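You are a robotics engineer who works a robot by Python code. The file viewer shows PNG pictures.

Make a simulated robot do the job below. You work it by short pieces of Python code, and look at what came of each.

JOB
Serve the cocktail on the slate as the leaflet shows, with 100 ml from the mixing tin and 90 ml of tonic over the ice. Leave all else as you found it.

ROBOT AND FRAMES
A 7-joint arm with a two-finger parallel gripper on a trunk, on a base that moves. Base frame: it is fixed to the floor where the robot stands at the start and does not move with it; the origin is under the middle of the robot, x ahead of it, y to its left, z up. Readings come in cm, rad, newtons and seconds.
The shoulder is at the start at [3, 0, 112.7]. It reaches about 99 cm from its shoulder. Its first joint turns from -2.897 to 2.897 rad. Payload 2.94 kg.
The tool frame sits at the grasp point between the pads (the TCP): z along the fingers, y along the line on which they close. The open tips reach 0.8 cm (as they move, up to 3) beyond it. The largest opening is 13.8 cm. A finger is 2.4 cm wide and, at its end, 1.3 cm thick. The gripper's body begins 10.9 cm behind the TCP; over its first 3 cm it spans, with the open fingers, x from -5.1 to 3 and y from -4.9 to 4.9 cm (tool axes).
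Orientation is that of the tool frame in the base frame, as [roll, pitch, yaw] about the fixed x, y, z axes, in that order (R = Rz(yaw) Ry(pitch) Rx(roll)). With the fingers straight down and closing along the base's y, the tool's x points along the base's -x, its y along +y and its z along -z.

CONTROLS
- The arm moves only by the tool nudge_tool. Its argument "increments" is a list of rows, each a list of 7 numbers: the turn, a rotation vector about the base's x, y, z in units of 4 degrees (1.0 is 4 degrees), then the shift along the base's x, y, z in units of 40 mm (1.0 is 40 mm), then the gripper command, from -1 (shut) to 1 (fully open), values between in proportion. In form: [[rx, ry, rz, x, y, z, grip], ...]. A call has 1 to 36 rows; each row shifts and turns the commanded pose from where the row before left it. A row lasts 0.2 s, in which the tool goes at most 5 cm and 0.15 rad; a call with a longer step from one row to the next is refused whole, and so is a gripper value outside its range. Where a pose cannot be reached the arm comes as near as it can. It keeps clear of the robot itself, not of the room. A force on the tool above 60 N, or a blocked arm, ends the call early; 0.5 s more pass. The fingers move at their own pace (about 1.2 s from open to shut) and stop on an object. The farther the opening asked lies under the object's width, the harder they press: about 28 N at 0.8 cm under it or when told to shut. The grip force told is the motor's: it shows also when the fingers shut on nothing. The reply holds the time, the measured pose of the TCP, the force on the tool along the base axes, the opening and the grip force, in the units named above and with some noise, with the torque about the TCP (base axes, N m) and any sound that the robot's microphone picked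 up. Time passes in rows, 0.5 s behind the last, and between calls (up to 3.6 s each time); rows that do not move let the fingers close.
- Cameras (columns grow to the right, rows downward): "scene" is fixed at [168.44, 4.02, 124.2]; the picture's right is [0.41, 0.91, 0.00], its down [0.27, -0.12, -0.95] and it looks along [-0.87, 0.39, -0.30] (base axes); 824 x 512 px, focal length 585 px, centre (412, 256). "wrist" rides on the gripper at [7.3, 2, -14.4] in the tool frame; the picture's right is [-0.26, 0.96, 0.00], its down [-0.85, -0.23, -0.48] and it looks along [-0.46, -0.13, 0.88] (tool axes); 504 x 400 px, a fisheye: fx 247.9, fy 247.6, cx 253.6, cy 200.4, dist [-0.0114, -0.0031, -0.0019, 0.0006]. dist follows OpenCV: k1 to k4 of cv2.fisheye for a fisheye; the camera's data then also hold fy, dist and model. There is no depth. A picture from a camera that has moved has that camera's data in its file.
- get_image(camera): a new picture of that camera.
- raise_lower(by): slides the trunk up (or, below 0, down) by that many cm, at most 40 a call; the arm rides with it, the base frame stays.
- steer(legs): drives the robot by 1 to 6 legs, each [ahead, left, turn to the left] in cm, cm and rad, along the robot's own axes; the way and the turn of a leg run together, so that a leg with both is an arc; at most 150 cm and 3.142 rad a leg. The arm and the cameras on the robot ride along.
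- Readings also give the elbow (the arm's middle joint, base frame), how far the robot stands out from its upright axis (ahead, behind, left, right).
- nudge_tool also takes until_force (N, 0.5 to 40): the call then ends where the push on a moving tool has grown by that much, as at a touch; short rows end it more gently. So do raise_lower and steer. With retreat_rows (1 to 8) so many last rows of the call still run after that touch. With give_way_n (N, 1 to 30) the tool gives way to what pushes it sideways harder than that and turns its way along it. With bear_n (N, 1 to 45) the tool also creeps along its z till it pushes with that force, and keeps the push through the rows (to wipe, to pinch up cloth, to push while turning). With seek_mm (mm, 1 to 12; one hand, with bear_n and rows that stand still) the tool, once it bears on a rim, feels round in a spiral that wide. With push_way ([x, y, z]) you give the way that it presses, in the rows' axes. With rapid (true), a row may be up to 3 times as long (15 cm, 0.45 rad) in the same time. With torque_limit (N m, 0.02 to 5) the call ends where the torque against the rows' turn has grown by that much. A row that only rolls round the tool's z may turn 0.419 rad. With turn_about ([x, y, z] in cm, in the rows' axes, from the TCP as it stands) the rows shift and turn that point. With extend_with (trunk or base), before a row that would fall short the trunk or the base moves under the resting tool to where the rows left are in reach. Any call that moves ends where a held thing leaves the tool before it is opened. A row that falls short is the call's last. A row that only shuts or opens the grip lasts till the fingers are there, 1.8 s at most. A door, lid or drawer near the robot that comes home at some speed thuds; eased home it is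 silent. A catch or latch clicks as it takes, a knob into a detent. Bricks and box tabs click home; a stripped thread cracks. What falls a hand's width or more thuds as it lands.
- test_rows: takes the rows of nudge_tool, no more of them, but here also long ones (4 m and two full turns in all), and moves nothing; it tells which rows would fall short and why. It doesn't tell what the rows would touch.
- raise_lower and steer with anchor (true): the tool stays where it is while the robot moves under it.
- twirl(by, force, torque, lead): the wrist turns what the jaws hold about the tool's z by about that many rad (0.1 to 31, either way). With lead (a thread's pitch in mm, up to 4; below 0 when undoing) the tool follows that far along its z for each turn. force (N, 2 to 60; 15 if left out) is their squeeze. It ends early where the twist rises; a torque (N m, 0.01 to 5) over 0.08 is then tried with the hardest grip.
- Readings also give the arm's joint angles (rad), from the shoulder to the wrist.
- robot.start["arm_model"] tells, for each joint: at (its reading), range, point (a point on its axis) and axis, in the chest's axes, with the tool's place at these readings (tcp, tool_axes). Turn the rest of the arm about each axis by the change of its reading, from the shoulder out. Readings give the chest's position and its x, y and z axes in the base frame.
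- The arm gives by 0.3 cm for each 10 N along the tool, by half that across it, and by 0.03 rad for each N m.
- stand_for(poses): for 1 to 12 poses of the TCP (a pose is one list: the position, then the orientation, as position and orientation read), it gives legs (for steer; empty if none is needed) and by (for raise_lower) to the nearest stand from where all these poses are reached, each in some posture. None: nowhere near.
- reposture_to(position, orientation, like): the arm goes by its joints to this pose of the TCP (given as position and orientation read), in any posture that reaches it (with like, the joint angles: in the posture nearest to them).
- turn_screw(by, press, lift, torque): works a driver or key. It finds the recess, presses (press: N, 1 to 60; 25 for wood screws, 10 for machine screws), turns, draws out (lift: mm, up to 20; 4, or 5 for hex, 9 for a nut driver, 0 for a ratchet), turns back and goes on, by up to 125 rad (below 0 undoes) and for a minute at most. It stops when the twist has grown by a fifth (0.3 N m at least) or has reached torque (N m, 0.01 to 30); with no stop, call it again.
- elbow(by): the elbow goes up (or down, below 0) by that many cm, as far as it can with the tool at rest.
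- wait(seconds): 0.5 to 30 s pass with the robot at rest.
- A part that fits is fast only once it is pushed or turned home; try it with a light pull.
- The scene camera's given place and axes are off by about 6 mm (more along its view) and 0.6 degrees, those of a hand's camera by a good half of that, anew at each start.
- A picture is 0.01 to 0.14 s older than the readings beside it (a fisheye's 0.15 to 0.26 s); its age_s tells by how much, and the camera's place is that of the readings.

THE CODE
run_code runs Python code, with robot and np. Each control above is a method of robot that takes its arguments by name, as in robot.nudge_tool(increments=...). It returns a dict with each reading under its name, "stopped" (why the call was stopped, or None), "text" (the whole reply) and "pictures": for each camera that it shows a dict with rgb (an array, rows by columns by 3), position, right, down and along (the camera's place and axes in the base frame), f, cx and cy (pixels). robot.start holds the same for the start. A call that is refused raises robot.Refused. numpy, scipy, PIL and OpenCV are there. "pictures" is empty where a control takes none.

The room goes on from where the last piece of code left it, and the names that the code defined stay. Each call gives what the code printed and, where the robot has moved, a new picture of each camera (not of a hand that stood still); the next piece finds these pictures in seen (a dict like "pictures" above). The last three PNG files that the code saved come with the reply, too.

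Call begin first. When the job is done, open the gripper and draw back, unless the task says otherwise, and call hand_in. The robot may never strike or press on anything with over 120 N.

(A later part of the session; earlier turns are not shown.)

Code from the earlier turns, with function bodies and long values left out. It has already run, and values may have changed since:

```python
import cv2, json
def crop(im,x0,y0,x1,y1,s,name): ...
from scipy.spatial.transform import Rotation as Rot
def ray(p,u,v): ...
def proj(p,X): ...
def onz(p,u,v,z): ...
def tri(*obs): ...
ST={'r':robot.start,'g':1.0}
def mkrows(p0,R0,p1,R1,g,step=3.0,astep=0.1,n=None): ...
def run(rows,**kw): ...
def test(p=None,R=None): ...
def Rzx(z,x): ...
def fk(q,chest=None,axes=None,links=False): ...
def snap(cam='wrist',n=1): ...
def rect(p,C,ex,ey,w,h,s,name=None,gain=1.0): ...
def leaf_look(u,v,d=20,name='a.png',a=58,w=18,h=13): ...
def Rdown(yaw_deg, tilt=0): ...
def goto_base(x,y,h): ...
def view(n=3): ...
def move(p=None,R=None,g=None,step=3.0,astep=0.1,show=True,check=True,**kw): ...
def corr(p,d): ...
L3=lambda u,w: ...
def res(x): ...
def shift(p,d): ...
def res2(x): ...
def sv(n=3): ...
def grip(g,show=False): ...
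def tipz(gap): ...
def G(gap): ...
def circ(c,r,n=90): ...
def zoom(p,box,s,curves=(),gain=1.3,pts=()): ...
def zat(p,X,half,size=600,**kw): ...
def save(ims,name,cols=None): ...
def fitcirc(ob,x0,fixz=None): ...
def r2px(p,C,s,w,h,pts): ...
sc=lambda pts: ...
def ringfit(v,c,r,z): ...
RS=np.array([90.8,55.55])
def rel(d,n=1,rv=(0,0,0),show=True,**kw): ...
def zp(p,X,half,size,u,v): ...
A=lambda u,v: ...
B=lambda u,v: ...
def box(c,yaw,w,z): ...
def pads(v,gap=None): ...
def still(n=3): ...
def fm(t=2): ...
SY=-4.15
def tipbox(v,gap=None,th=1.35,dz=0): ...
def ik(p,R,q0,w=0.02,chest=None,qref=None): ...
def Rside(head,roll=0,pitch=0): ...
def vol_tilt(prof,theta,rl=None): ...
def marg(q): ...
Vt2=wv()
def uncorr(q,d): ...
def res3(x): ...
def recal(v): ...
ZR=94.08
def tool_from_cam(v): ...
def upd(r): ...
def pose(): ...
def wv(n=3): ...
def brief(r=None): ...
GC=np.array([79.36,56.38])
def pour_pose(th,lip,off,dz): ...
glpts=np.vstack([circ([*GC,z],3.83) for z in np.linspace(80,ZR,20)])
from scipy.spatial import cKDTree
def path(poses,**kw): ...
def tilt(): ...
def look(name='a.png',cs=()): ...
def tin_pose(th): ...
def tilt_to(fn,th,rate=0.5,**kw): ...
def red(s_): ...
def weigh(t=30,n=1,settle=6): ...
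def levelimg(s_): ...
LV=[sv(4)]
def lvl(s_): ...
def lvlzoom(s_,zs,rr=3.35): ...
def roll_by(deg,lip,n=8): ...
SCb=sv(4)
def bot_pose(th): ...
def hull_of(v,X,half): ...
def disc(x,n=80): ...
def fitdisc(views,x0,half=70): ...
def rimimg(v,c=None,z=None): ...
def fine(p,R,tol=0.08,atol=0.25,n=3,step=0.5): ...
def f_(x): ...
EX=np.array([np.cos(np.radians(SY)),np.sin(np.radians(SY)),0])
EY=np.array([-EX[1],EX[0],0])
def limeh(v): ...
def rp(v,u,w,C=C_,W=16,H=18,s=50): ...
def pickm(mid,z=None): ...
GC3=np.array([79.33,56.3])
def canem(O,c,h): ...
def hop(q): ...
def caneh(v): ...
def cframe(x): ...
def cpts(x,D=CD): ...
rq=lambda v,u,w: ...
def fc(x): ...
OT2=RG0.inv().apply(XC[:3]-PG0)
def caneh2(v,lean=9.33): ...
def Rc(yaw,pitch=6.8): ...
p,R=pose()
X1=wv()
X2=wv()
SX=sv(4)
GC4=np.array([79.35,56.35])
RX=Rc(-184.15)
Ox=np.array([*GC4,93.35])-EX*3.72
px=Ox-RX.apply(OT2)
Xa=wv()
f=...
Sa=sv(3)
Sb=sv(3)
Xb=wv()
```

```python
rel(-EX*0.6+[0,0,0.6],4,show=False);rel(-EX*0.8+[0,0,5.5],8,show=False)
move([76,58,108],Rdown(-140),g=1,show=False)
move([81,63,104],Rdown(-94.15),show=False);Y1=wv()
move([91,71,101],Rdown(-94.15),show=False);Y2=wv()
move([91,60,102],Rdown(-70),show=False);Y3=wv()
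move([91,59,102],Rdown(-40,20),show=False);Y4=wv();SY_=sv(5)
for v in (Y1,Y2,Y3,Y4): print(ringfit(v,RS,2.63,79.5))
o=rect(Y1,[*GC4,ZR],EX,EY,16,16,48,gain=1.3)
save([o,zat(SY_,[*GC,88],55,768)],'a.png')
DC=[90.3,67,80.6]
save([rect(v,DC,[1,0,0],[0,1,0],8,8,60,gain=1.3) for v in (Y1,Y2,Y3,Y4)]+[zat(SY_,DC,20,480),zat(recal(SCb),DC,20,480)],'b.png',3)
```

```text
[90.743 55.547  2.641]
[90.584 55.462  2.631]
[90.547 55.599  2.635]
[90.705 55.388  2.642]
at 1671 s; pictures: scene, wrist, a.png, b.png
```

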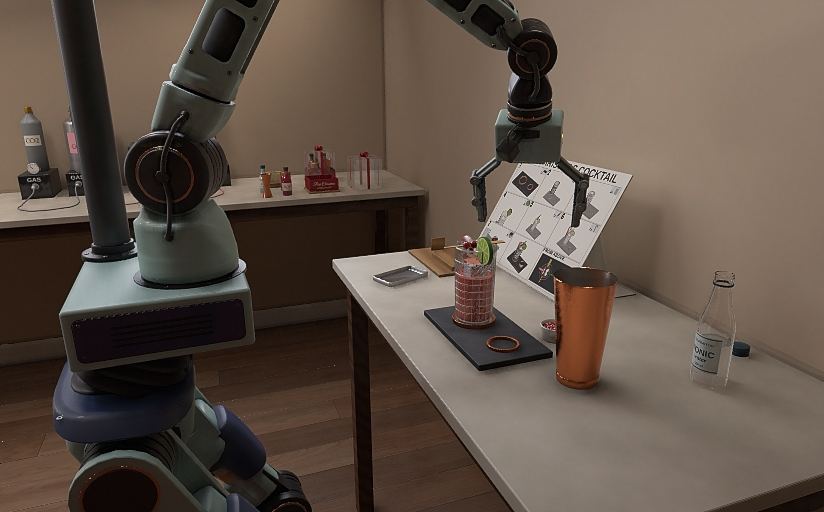

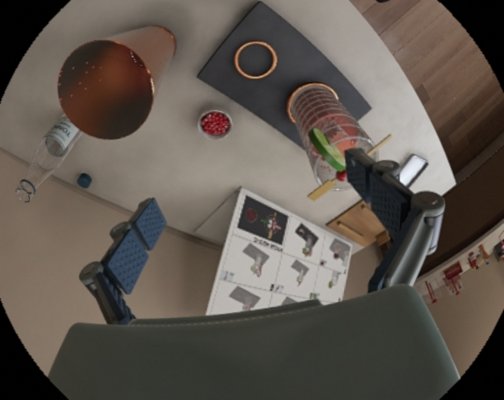

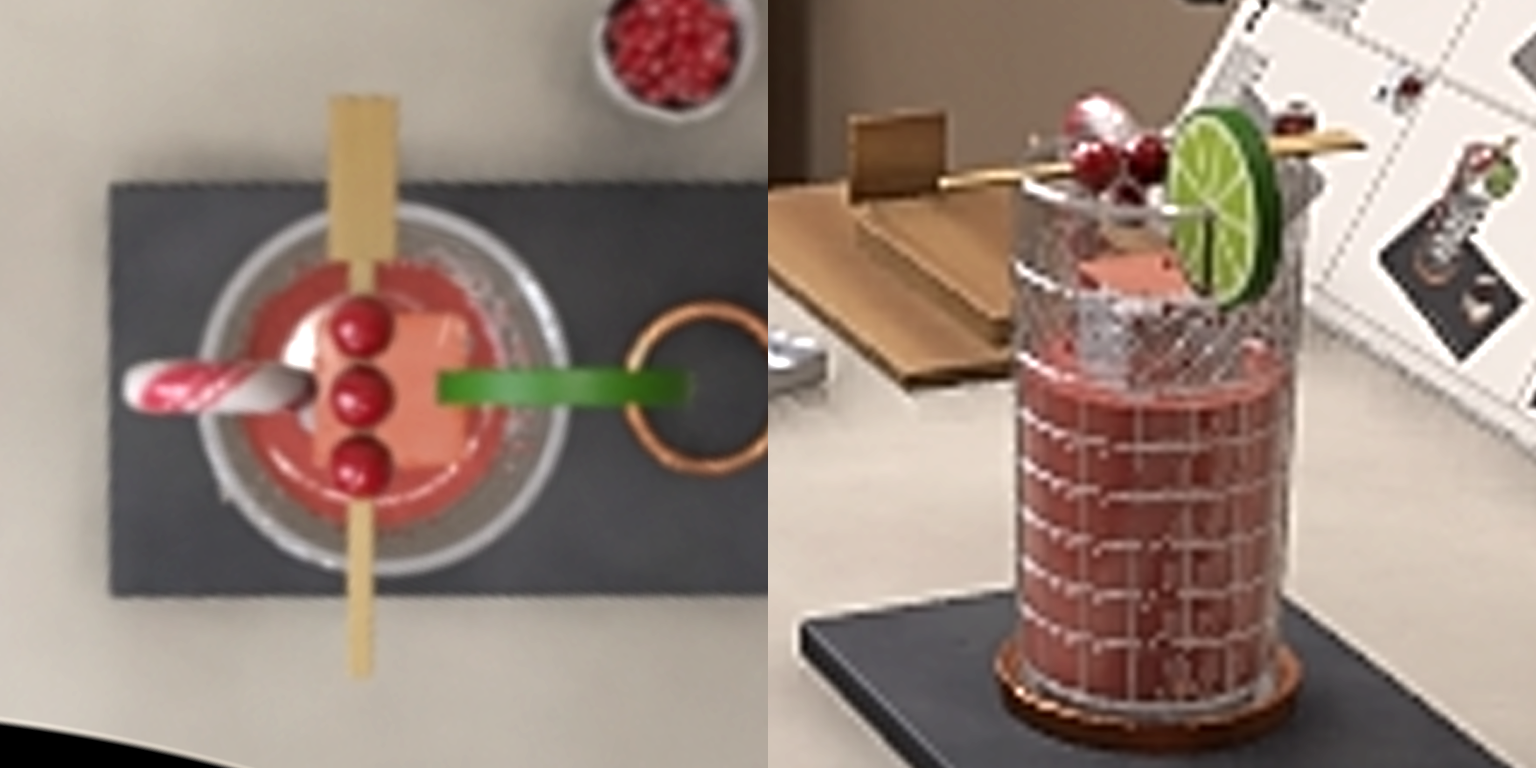

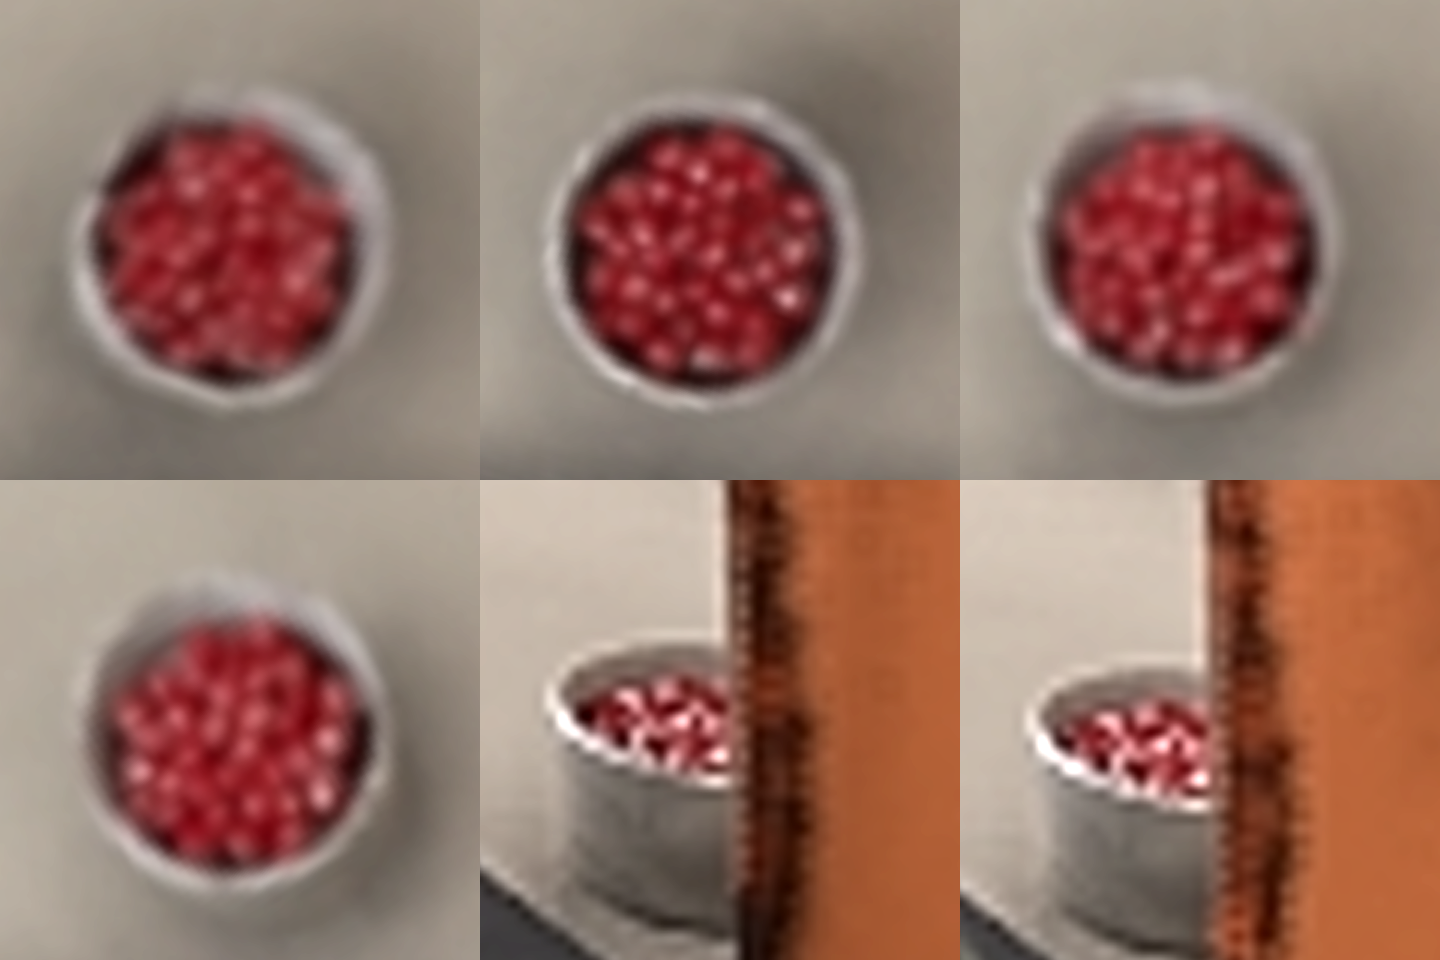

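```python
rq=lambda v,pts:[rp(v,u,w,DC,8,8,60)[1:] for u,w in pts]
DX=fitcirc([(Y1,rq(Y1,[(73,262),(390,235),(235,88),(232,408)])),(Y2,rq(Y2,[(66,250),(382,248),(224,92),(224,408)])),(Y3,rq(Y3,[(66,242),(380,238),(222,80),(222,405)])),(Y4,rq(Y4,[(80,252),(392,252),(232,92),(232,412)])),(SY_,[zp(SY_,DC,20,480,66,225)[1:],zp(SY_,DC,20,480,220,165)[1:],zp(SY_,DC,20,480,220,308)[1:]])],[90.1,66.8,81,2.55])
save([zat(LV[0],DC,20,700,curves=[circ(DX[:3],DX[3],50),circ([*DX[:2],78],2.15,50)]),zat(recal(Vt2),DC,25,700,curves=[circ(DX[:3],DX[3],50),circ([*DX[:2],78],2.15,50)])],'a.png')
def boxpts(x,y,z,d=0.6):
    g=[np.linspace(a,b,max(2,int((b-a)/d)+1)) for a,b in (x,y,z)];return np.stack(np.meshgrid(*g),-1).reshape(-1,3)
def hand(gap):
    return np.vstack([boxpts((-5.3,3.2),(-5,5),(-19,-10.9)),boxpts((-4.5,4.5),(-4.5,4.5),(-32,-19),1.0),boxpts((3,9.8),(-0.5,4.5),(-17.5,-12.5))]+[boxpts((-1.5,1.5),sorted((s*gap/2,s*(gap/2+2.2))),(-11,3)) for s in(1,-1)])
OBS={'lime':disc([83.1,55.9,94.25,SY,0,2.56,0.7]),'pick':pickm([78.9,56.1,94.3]),'glass':glpts,'tin':np.vstack([circ([103.9,61,78+h],3.15+1.51*h/17.05) for h in np.linspace(0,17.05,18)])}
def clear(p,R,gap=5):
    T=cKDTree(R.apply(hand(gap))+p);return {k:round(T.query(v)[0].min(),1) for k,v in OBS.items()}
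def dpose(c,yaw,tilt=20):
    R=Rdown(yaw,tilt);return np.array(c)-R.apply([0,0,1.55]),R
D0=np.array(DX[:3]);D1=np.array([90.66,55.48,DX[2]+1.02])
for yaw in (-55,-62,-70,-78): print(yaw,clear(*dpose(D0,yaw),7),clear(*dpose(D0+[0,0,4],yaw)),clear(*dpose(D0+[0,0,10],yaw),7))
for a in np.linspace(0,1,6): print(a,clear(*dpose(D0+(D1-D0)*a+[0,0,3.5-a],-62+a*15)))
for yaw in (-40,-47,-55): print(yaw,clear(*dpose(D1,yaw),7),clear(*dpose(D1+[0,0,8],yaw),7))
```

```text
[90.107 66.869 80.615  2.639] rms 0.5030241759606537
-55 {'lime': np.float64(4.5), 'pick': np.float64(6.0), 'glass': np.float64(5.3), 'tin': np.float64(0.4)} {'lime': np.float64(4.9), 'pick': np.float64(7.1), 'glass': np.float64(6.3), 'tin': np.float64(1.5)} {'lime': np.float64(5.1), 'pick': np.float64(5.4), 'glass': np.float64(5.3), 'tin': np.float64(4.8)}
-62 {'lime': np.float64(4.0), 'pick': np.float64(6.0), 'glass': np.float64(4.9), 'tin': np.float64(0.7)} {'lime': np.float64(4.1), 'pick': np.float64(6.8), 'glass': np.float64(5.9), 'tin': np.float64(1.6)} {'lime': np.float64(5.1), 'pick': np.float64(5.3), 'glass': np.float64(5.0), 'tin': np.float64(4.3)}
-70 {'lime': np.float64(2.9), 'pick': np.float64(5.8), 'glass': np.float64(4.2), 'tin': np.float64(1.5)} {'lime': np.float64(3.2), 'pick': np.float64(6.4), 'glass': np.float64(5.1), 'tin': np.float64(2.0)} {'lime': np.float64(5.3), 'pick': np.float64(5.3), 'glass': np.float64(4.8), 'tin': np.float64(4.0)}
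-78 {'lime': np.float64(1.9), 'pick': np.float64(5.3), 'glass': np.float64(3.5), 'tin': np.float64(2.6)} {'lime': np.float64(2.4), 'pick': np.float64(6.1), 'glass': np.float64(4.1), 'tin': np.float64(2.7)} {'lime': np.float64(5.6), 'pick': np.float64(5.1), 'glass': np.float64(4.8), 'tin': np.float64(3.8)}
0.0 {'lime': np.float64(4.0), 'pick': np.float64(6.7), 'glass': np.float64(5.8), 'tin': np.float64(1.5)}
0.2 {'lime': np.float64(3.4), 'pick': np.float64(6.4), 'glass': np.float64(5.0), 'tin': np.float64(0.9)}
0.4 {'lime': np.float64(2.7), 'pick': np.float64(6.7), 'glass': np.float64(3.9), 'tin': np.float64(1.0)}
0.6000000000000001 {'lime': np.float64(2.2), 'pick': np.float64(7.2), 'glass': np.float64(2.8), 'tin': np.float64(1.7)}
0.8 {'lime': np.float64(2.1), 'pick': np.float64(8.2), 'glass': np.float64(2.6), 'tin': np.float64(2.7)}
1.0 {'lime': np.float64(3.5), 'pick': np.float64(8.5), 'glass': np.float64(3.3), 'tin': np.float64(3.8)}
-40 {'lime': np.float64(3.1), 'pick': np.float64(8.3), 'glass': np.float64(3.6), 'tin': np.float64(2.6)} {'lime': np.float64(3.4), 'pick': np.float64(8.2), 'glass': np.float64(3.6), 'tin': np.float64(3.0)}
-47 {'lime': np.float64(2.7), 'pick': np.float64(7.9), 'glass': np.float64(2.9), 'tin': np.float64(3.3)} {'lime': np.float64(3.0), 'pick': np.float64(7.7), 'glass': np.float64(2.9), 'tin': np.float64(3.2)}
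-55 {'lime': np.float64(2.1), 'pick': np.float64(7.5), 'glass': np.float64(2.3), 'tin': np.float64(3.7)} {'lime': np.float64(2.5), 'pick': np.float64(7.2), 'glass': np.float64(2.3), 'tin': np.float64(3.7)}
at 1671 s; pictures: a.png
```

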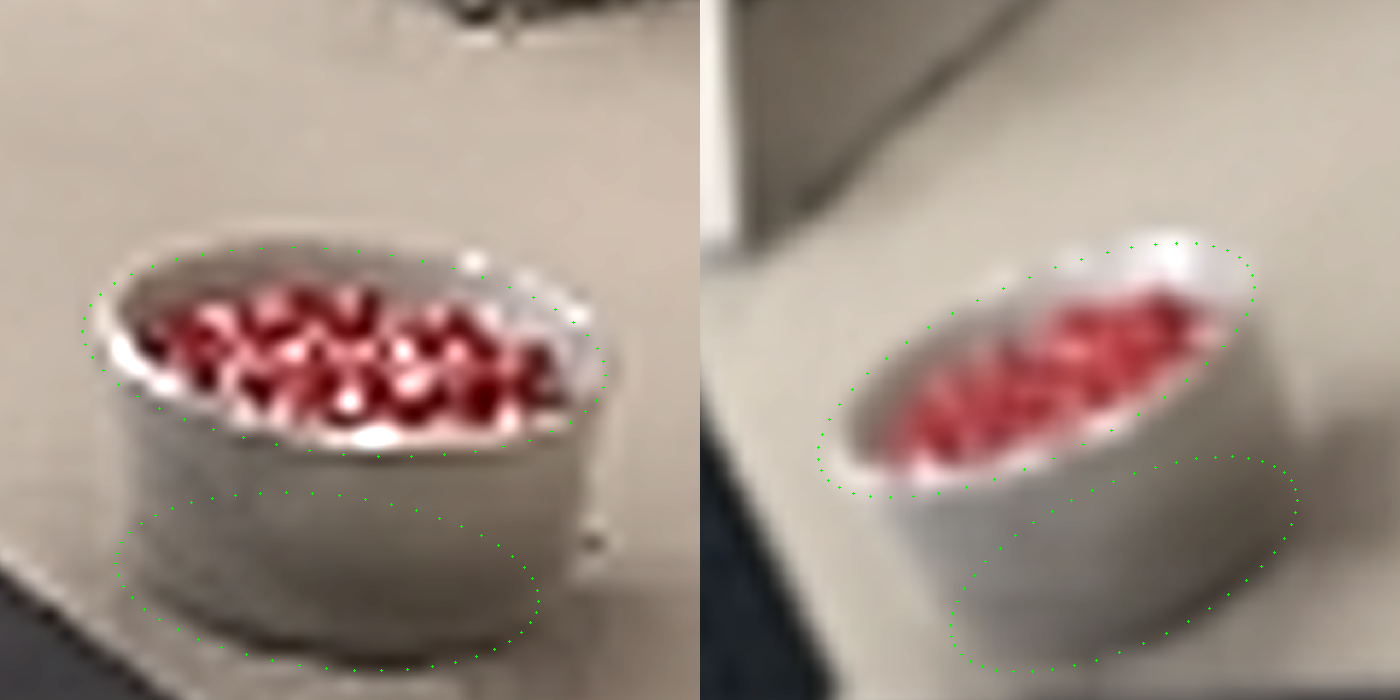

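```python
def dpose(c,yaw,tilt):
    R=Rdown(yaw,tilt);return np.array(c)-R.apply([0,0,1.72]),R
D0=np.array([DX[0],DX[1],80.72]);D1=np.array([90.66,55.48,81.74])
mc=lambda c,y,t_:min(min(clear(*dpose(c+[0,0,dz],y,t_),7).values()) for dz in (0,3,6,10,14))
for t_ in (10,15,20,25):
    print(t_,'pick',{y:float(mc(D0,y,t_)) for y in (-100,-90,-80,-73,-65,-50,-30,0,20)},'\n   place',{y:float(mc(D1,y,t_)) for y in (-55,-45,-35,-25,-15)})
```

```text
10 pick {-100: 0.0, -90: 0.2, -80: 1.7, -73: 2.9, -65: 2.7, -50: 1.7, -30: 0.1, 0: 0.1, 20: 1.1} 
   place {-55: 0.2, -45: 0.5, -35: 1.1, -25: 1.6, -15: 1.9}
15 pick {-100: 0.1, -90: 0.1, -80: 1.7, -73: 2.3, -65: 1.8, -50: 1.6, -30: 0.1, 0: 0.0, 20: 1.1} 
   place {-55: 1.1, -45: 1.7, -35: 2.3, -25: 1.6, -15: 1.2}
20 pick {-100: 0.1, -90: 0.1, -80: 1.7, -73: 1.9, -65: 1.0, -50: 0.4, -30: 0.1, 0: 0.1, 20: 1.1} 
   place {-55: 1.0, -45: 1.7, -35: 2.2, -25: 1.2, -15: 0.3}
25 pick {-100: 0.0, -90: 0.0, -80: 1.2, -73: 1.8, -65: 0.5, -50: 0.0, -30: 0.1, 0: 0.0, 20: 0.7} 
   place {-55: 1.0, -45: 1.7, -35: 1.9, -25: 1.0, -15: 0.2}
at 1671 s; pictures: none, as the robot has not moved
```

```python
pd0,Rd0=dpose(D0,-73,15);pd1,Rd1=dpose(D1,-35,15)
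move(pd0+[0,0,21],Rd0,g=G(6.8),step=2,show=False)
move(pd0+[0,0,10],Rd0,step=1.2,show=False)
r=move(pd0+[0,0,2.6],Rd0,step=0.6,until_force=3,show=False);fine(pd0+[0,0,2.2],Rd0,0.12)
Za=wv();SZ=sv(3)
o=rect(Za,D0,[1,0,0],[0,1,0],10,10,70,gain=1.3);cv2.circle(o,(350,350),int(2.6*70),(0,255,0),1)
save([o,zoom(SZ,(470,150,630,350),3.5)],'a.png')
```

```text
err [ 0.044 -0.037  0.065] [-0.066 -0.003 -0.005]
at 1679 s; pictures: scene, wrist, a.png
```

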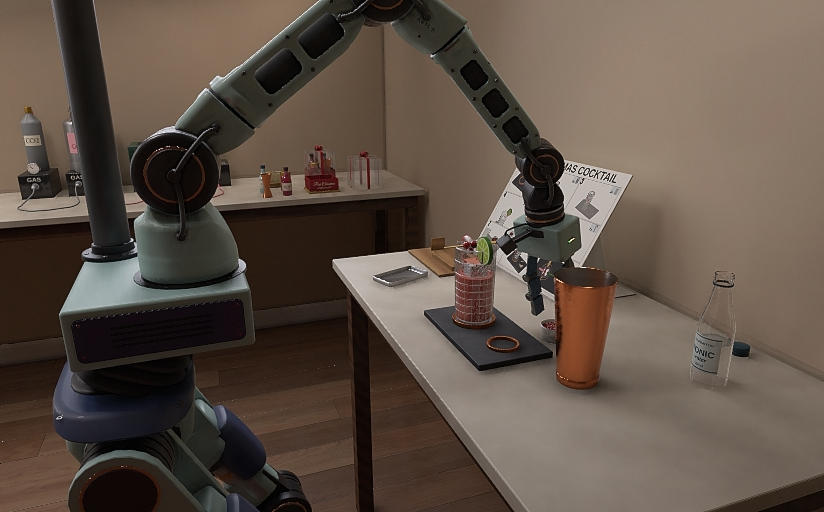

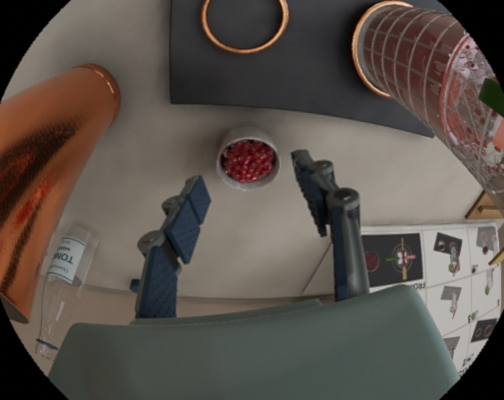

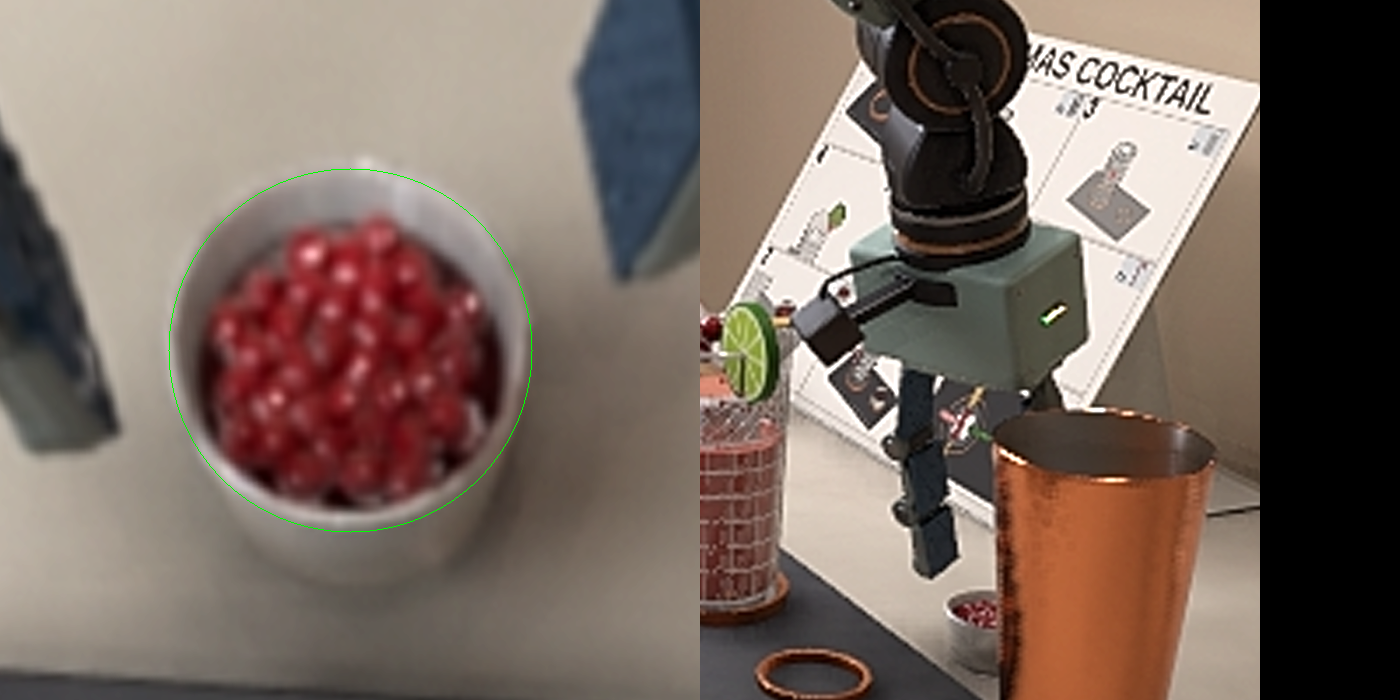

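```python
D0=D0+[0.02,0.1,0];pd0,Rd0=dpose(D0,-73,15)
r=move(pd0,Rd0,step=0.3,until_force=3,show=False);fm(1);print(pose()[0]-pd0)
grip(G(5.8));r=grip(G(4.3));print(r['finger_gap'],r['gripper_force']);fm(2)
r=still(4);print(r['finger_gap'],r['gripper_force'])
Zb=wv();PD0,RD0=pose();DT=RD0.inv().apply(D0-PD0);print(DT)
rel([0,0,0.7],4,show=False);fm(3);Zc=wv(2)
save([zoom(v,(195,115,305,225),6,[circ(v['tp']+v['tR'].apply(DT),2.6,50)]) for v in (Zb,Zc)],'a.png')
```

```text
mean F [0.01, -0.07, -0.09] gap 6.84 gf 0.0 pos [90.34, 66.68, 82.46]
[0.12  0.155 0.014]
5.13 21.9
mean F [-0.01, -0.02, -0.01] gap 5.13 gf 21.9 pos [90.34, 66.68, 82.47]
5.13 21.8
[0.118 0.159 1.713]
mean F [0.0, 0.06, -0.76] gap 5.13 gf 22.0 pos [90.32, 66.72, 83.05]
at 1692 s; pictures: scene, wrist, a.png
```

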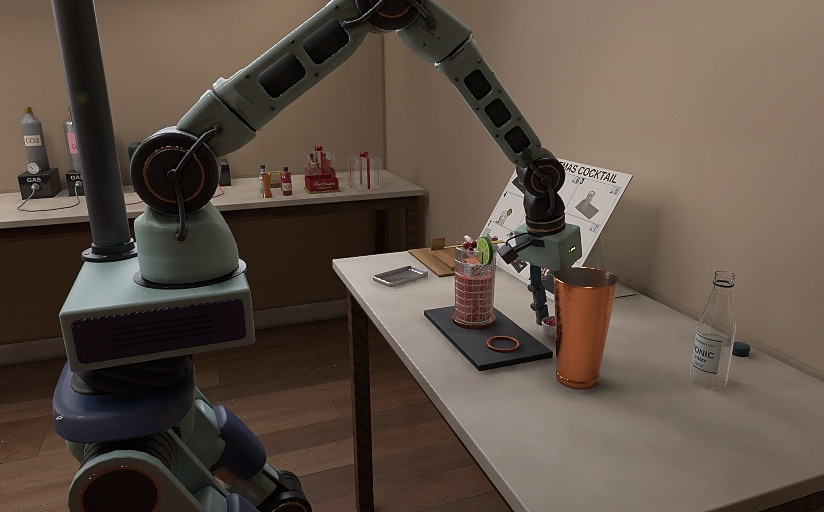

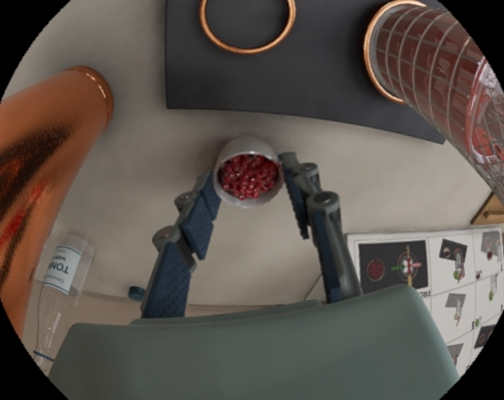

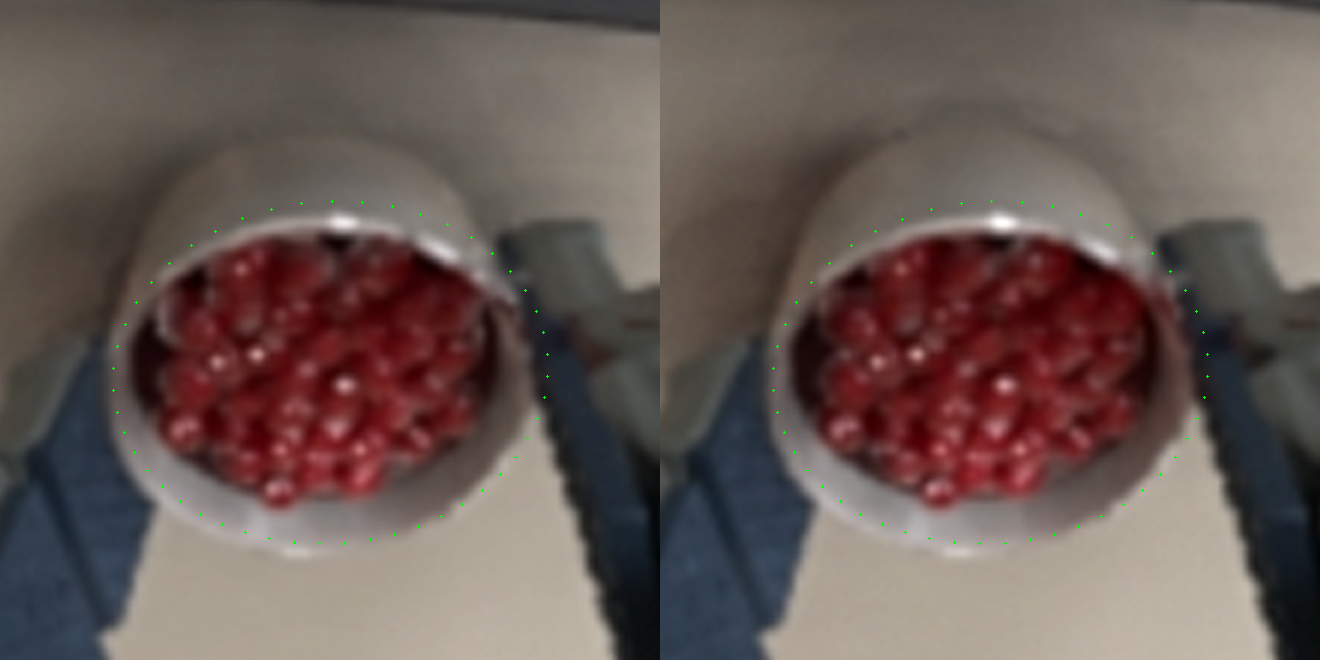

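```python
print(ST.keys())
print(DT,D0,D1,RS,pd0,pd1)
print(pose())
```

```text
dict_keys(['r', 'g', 'pose'])
[0.118 0.159 1.713] [90.127 66.969 80.72 ] [90.66 55.48 81.74] [90.8  55.55] [90.257 66.544 82.381] [91.025 55.225 83.401]
(array([90.387, 66.719, 83.035]), Rotation.from_matrix(array([[ 0.281, -0.957, -0.075],
                            [-0.924, -0.291,  0.248],
                            [-0.259, -0.   , -0.966]])))
at 1692 s; pictures: none, as the robot has not moved
```

```python
p,R=pose()
for dz in range(0,26,3): print(dz,clear(p+[0,0,dz],R,5.2))
v=wv();s=sv()
save([v['rgb'],zat(s,[88,62,84],90,600)],'a.png')
fm(1)
```

```text
0 {'lime': np.float64(3.1), 'pick': np.float64(6.1), 'glass': np.float64(4.7), 'tin': np.float64(2.2)}
3 {'lime': np.float64(3.6), 'pick': np.float64(6.3), 'glass': np.float64(5.0), 'tin': np.float64(2.6)}
6 {'lime': np.float64(5.0), 'pick': np.float64(6.3), 'glass': np.float64(5.7), 'tin': np.float64(4.3)}
9 {'lime': np.float64(6.7), 'pick': np.float64(6.3), 'glass': np.float64(6.0), 'tin': np.float64(4.8)}
12 {'lime': np.float64(7.4), 'pick': np.float64(6.3), 'glass': np.float64(6.4), 'tin': np.float64(5.4)}
15 {'lime': np.float64(8.0), 'pick': np.float64(6.4), 'glass': np.float64(6.8), 'tin': np.float64(6.0)}
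18 {'lime': np.float64(8.7), 'pick': np.float64(7.2), 'glass': np.float64(7.7), 'tin': np.float64(6.8)}
21 {'lime': np.float64(9.6), 'pick': np.float64(9.0), 'glass': np.float64(9.5), 'tin': np.float64(8.4)}
24 {'lime': np.float64(11.2), 'pick': np.float64(11.4), 'glass': np.float64(11.8), 'tin': np.float64(10.7)}
mean F [0.05, -0.03, -0.56] gap 5.13 gf 21.9 pos [90.32, 66.72, 83.05]
at 1693 s; pictures: scene, wrist, a.png
```

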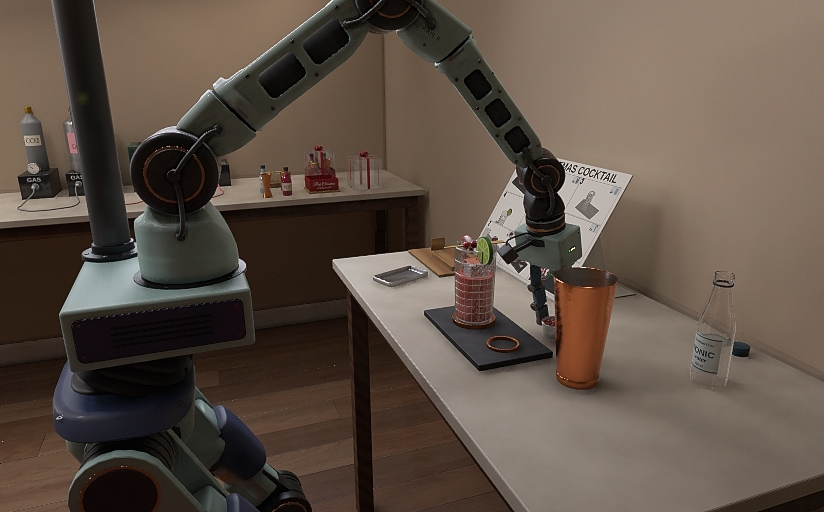

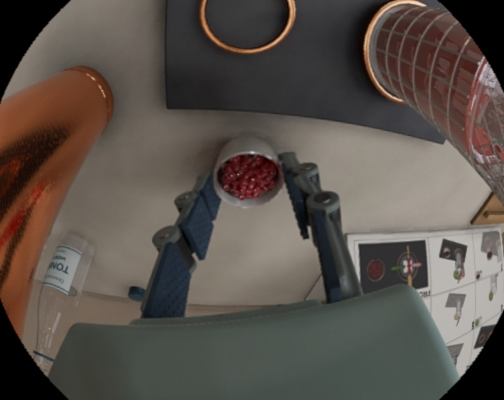

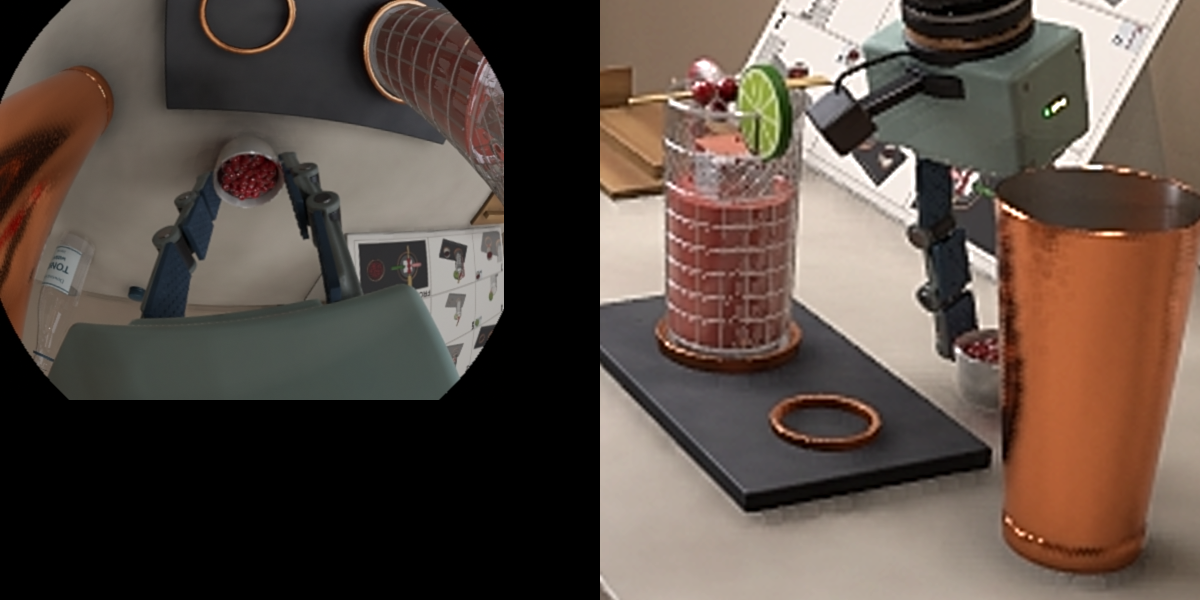

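```python
DT=np.array([-0.03,0.0,1.71])
p,R=pose()
move(p+[0,0,4],Rd0,step=0.6)
move(p+[0,0,20],Rd0,step=1.2)
for yaw in (-73,-55,-45,-35,-25,-15,0):
    Rr=Rdown(yaw,15);q=D1-Rr.apply(DT)
    print(yaw,[min(clear(q+[0,0,dz],Rr,6.5).values()) for dz in range(0,24,3)],clear(q,Rr,6.5))
v=wv();s=sv()
save([zoom(v['rgb'] if False else v,(170,100,330,260),3.75),zat(s,[90,62,95],90,600)],'a.png')
```

```text
t 1695.4 pos [90.34 66.66 86.98] F [0.0, -0.7, 0.8] T [-0.01, 0.02, -0.01] gap 5.13 gf 22.4 stopped None q [0.066, 0.749, -0.052, 1.639, 0.291, 0.534, -0.679]
t 1698.6 pos [ 90.27  66.54 103.04] F [0.0, 1.0, -0.3] T [-0.01, -0.04, 0.0] gap 5.13 gf 21.6 stopped None q [0.031, 0.513, -0.101, 1.529, 0.215, 0.876, -0.578]
-73 [np.float64(0.2), np.float64(1.8), np.float64(1.3), np.float64(0.6), np.float64(0.2), np.float64(0.2), np.float64(2.4), np.float64(5.2)] {'lime': np.float64(0.2), 'pick': np.float64(6.4), 'glass': np.float64(1.8), 'tin': np.float64(4.6)}
-55 [np.float64(1.1), np.float64(2.5), np.float64(2.6), np.float64(2.0), np.float64(1.3), np.float64(1.3), np.float64(3.0), np.float64(5.6)] {'lime': np.float64(1.1), 'pick': np.float64(6.8), 'glass': np.float64(2.6), 'tin': np.float64(4.0)}
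-45 [np.float64(1.8), np.float64(3.1), np.float64(3.3), np.float64(2.7), np.float64(1.9), np.float64(2.0), np.float64(3.6), np.float64(6.0)] {'lime': np.float64(1.8), 'pick': np.float64(7.2), 'glass': np.float64(3.3), 'tin': np.float64(3.3)}
-35 [np.float64(2.3), np.float64(2.8), np.float64(3.2), np.float64(3.3), np.float64(2.5), np.float64(2.6), np.float64(4.1), np.float64(6.4)] {'lime': np.float64(2.3), 'pick': np.float64(7.7), 'glass': np.float64(4.2), 'tin': np.float64(2.5)}
-25 [np.float64(1.6), np.float64(2.1), np.float64(3.3), np.float64(3.8), np.float64(3.1), np.float64(3.1), np.float64(4.5), np.float64(6.7)] {'lime': np.float64(2.8), 'pick': np.float64(8.3), 'glass': np.float64(5.0), 'tin': np.float64(1.6)}
-15 [np.float64(1.2), np.float64(1.9), np.float64(3.7), np.float64(4.4), np.float64(3.7), np.float64(3.8), np.float64(5.0), np.float64(7.1)] {'lime': np.float64(3.1), 'pick': np.float64(9.1), 'glass': np.float64(5.6), 'tin': np.float64(1.2)}
0 [np.float64(0.4), np.float64(1.0), np.float64(3.9), np.float64(4.9), np.float64(4.3), np.float64(4.4), np.float64(5.5), np.float64(7.5)] {'lime': np.float64(3.2), 'pick': np.float64(8.9), 'glass': np.float64(5.8), 'tin': np.float64(0.4)}
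at 1699 s; pictures: scene, wrist, a.png
```

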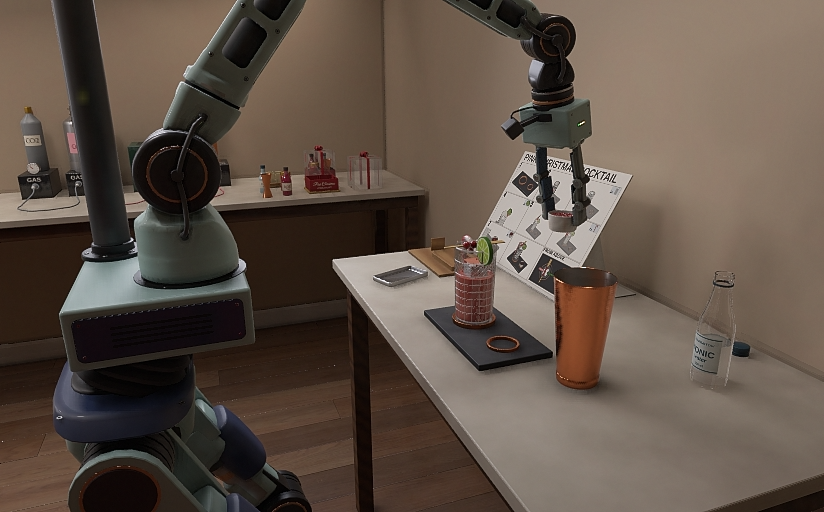

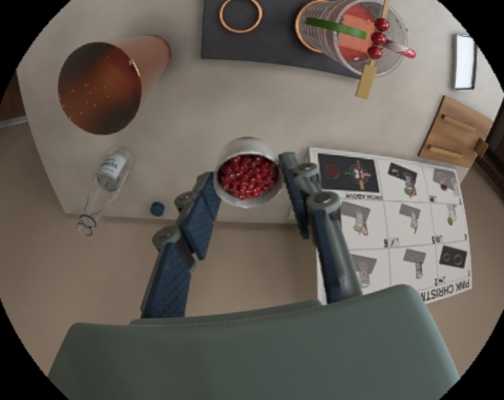

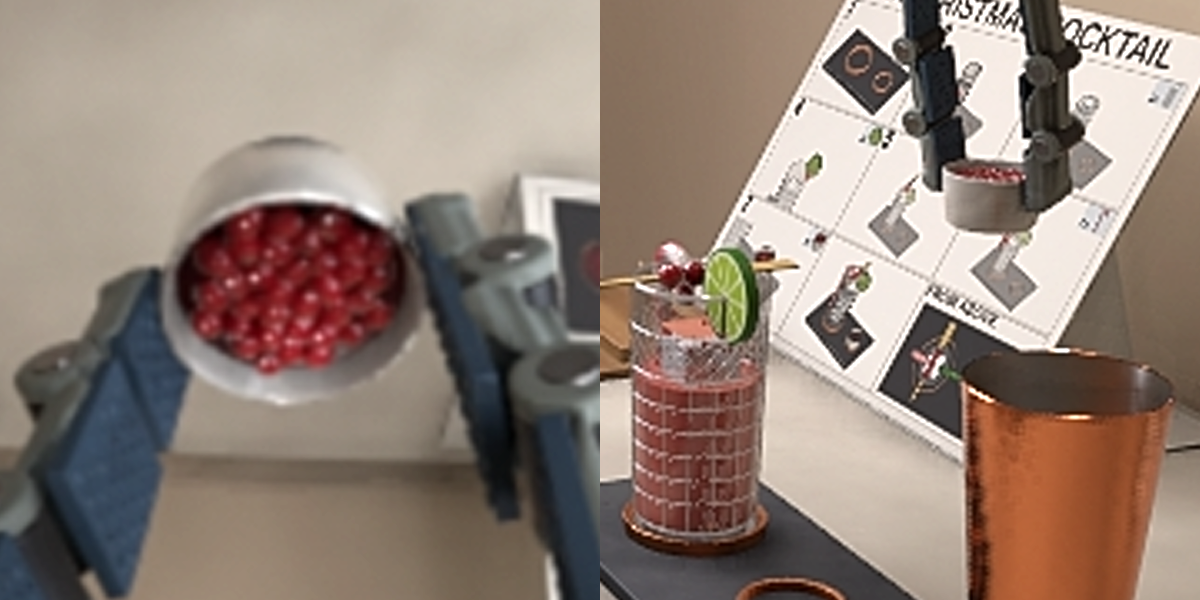

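```python
Rd1=Rdown(-35,15);pd1=D1-Rd1.apply(DT)
p,R=pose()
move([pd1[0],pd1[1],104.0],Rd1,step=1.0,astep=0.05)
fine(np.array([pd1[0],pd1[1],104.0]),Rd1)
v=wv();s=sv()
print(ringfit(v,RS,2.63,79.5), ringfit(s,RS,2.63,79.5))
c=v['tp']+v['tR'].apply(DT);print('dish',c)
def ov(q,X,half,size,curves):
    im=zat(q,X,half,size).copy();u0,v0=proj(q,X)[0];u0=int(u0)-half;v0=int(v0)-half;k=size/(2*half)
    im=np.ascontiguousarray(im)
    for P,col in curves:
        for a,b in proj(q,P): cv2.circle(im,(int((a+0.5-u0)*k),int((b+0.5-v0)*k)),1,col,-1)
    return im
cur=[(circ(c,2.6,50),(0,255,0)),(circ(c-[0,0,2.72],2.2,50),(0,255,255)),(circ([D1[0],D1[1],79.5],2.63,50),(0,0,255))]
save([ov(v,c,100,700,cur),ov(s,c,40,700,cur)],'a.png')
```

```text
t 1702.4 pos [ 91.2   55.14 104.11] F [0.0, -0.3, 0.6] T [0.02, -0.02, 0.05] gap 5.13 gf 22.0 stopped None q [0.293, 0.311, 0.07, 1.805, 0.283, 0.96, -1.393]
err [ 0.001 -0.046 -0.057] [-0.028  0.275  0.096]
[90.61  55.66   2.642] [90.66  55.744  2.664]
dish [ 90.694  55.466 102.469]
at 1704 s; pictures: scene, wrist, a.png
```

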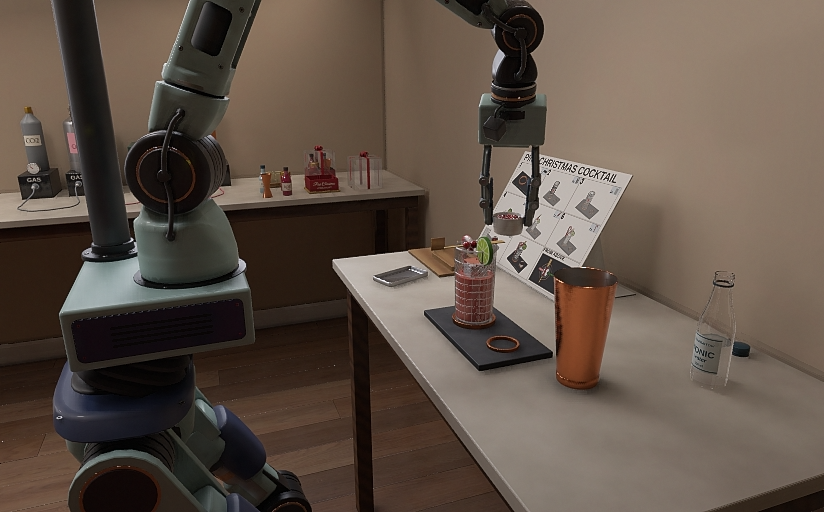

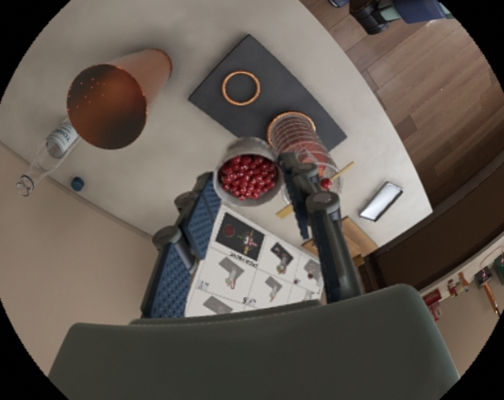

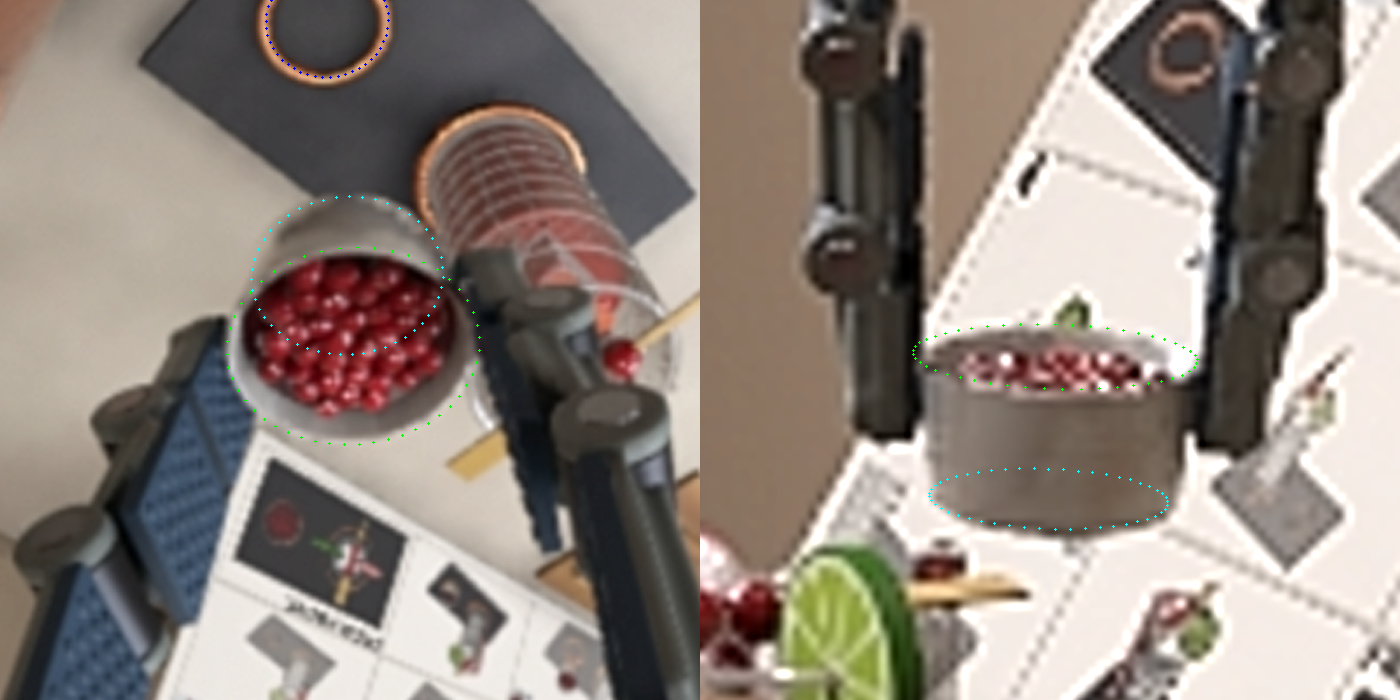

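```python
r=move(pd1+[0,0,11],Rd1,step=1.0,until_force=4)
v=wv();s=sv();print(ringfit(v,RS,2.63,79.5), ringfit(s,RS,2.63,79.5));print('dish',v['tp']+v['tR'].apply(DT))
if not r['stopped']:
    r=move(pd1+[0,0,5],Rd1,step=0.6,until_force=4)
    v=wv();s=sv();print(ringfit(v,RS,2.63,79.5), ringfit(s,RS,2.63,79.5))
c=v['tp']+v['tR'].apply(DT);print('dish',c)
cur=[(circ(c,2.6,50),(0,255,0)),(circ(c-[0,0,2.72],2.2,50),(0,255,255)),(circ([D1[0],D1[1],79.5],2.63,50),(0,0,255))]
save([ov(v,c-[0,0,3],70,700,cur),ov(s,c+[0,0,2],70,700,cur)],'a.png')
```

```text
t 1708.7 pos [90.97 55.23 94.35] F [0.4, 0.5, -0.8] T [-0.01, 0.04, 0.04] gap 5.13 gf 21.8 stopped None q [0.309, 0.456, 0.098, 1.915, 0.325, 0.705, -1.475]
[90.558 55.572  2.643] [90.661 55.751  2.661]
dish [90.576 55.497 92.696]
t 1712.1 pos [91.13 55.29 88.27] F [0.9, 0.9, -0.7] T [0.05, 0.01, -0.01] gap 5.13 gf 22.2 stopped None q [0.293, 0.576, 0.08, 1.936, 0.372, 0.572, -1.538]
[90.257 55.938  2.871] [90.661 55.748  2.658]
dish [90.742 55.56  86.64 ]
at 1713 s; pictures: scene, wrist, a.png
```

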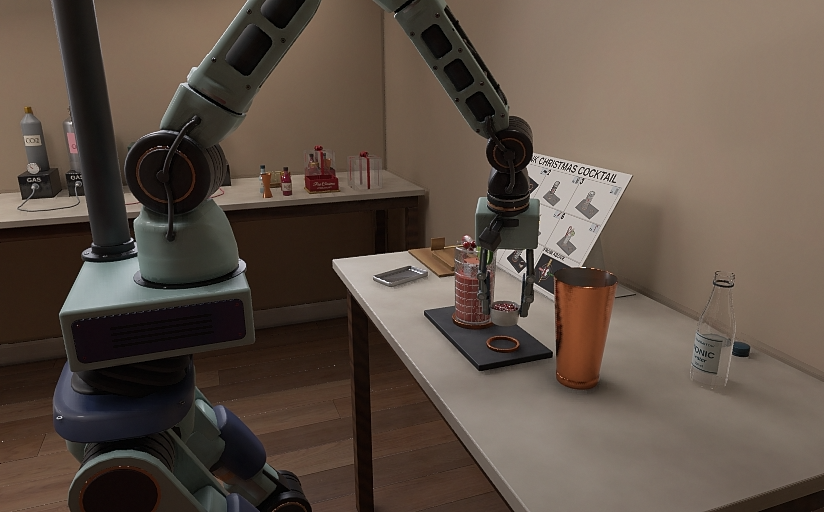

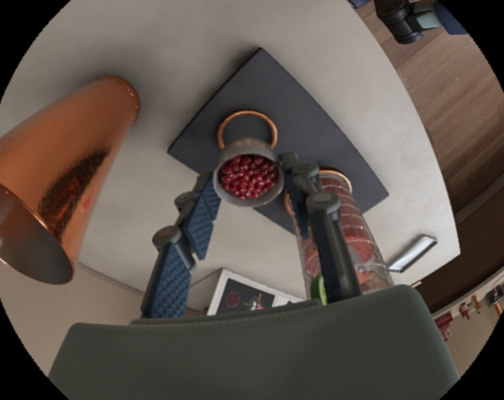

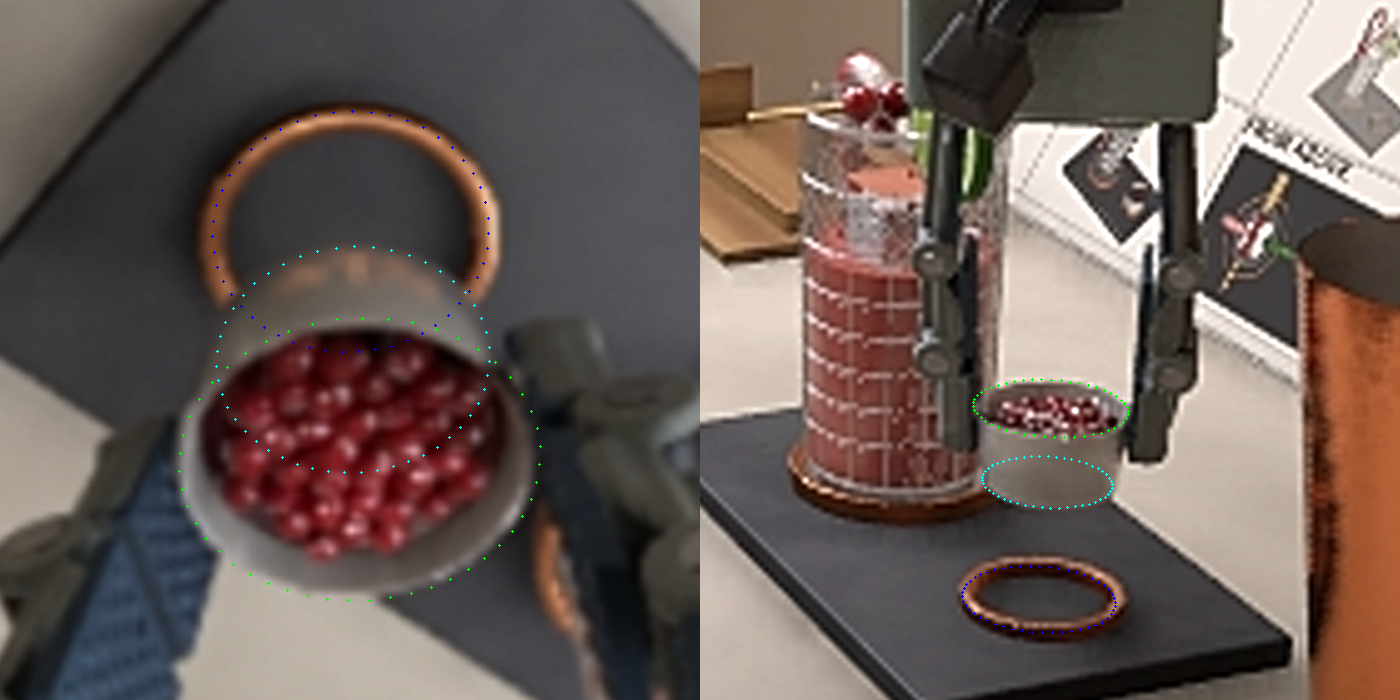

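```python
D1=np.array([90.62,55.57,81.74]);pd1=D1-Rd1.apply(DT)
r=move(pd1+[0,0,1.4],Rd1,step=0.5,until_force=3)
fine(pd1+[0,0,1.3],Rd1,tol=0.06)
v=wv();s=sv()
c=v['tp']+v['tR'].apply(DT);print('dish',c)
cur=[(circ(c,2.6,50),(0,255,0)),(circ(c-[0,0,2.72],2.2,50),(0,255,255)),(circ([D1[0],D1[1],79.5],2.63,50),(0,0,255))]
save([ov(v,c-[0,0,1],60,700,cur),ov(s,c-[0,0,1],32,700,cur),ov(v,c-[0,0,1],60,700,[]),ov(s,c+[0,0,6],70,700,[])],'a.png',2)
f0=fm(2)
```

```text
t 1714.8 pos [91.11 55.15 84.66] F [0.3, 0.8, -0.2] T [0.02, -0.01, -0.01] gap 5.13 gf 22.2 stopped None q [0.312, 0.656, 0.103, 1.93, 0.379, 0.511, -1.571]
err [-0.137 -0.02  -0.149] [ 0.17   0.094 -0.451]
dish [90.462 55.556 82.883]
mean F [-0.04, 0.24, -0.59] gap 5.13 gf 21.6 pos [90.73, 55.36, 84.7]
at 1719 s; pictures: scene, wrist, a.png
```

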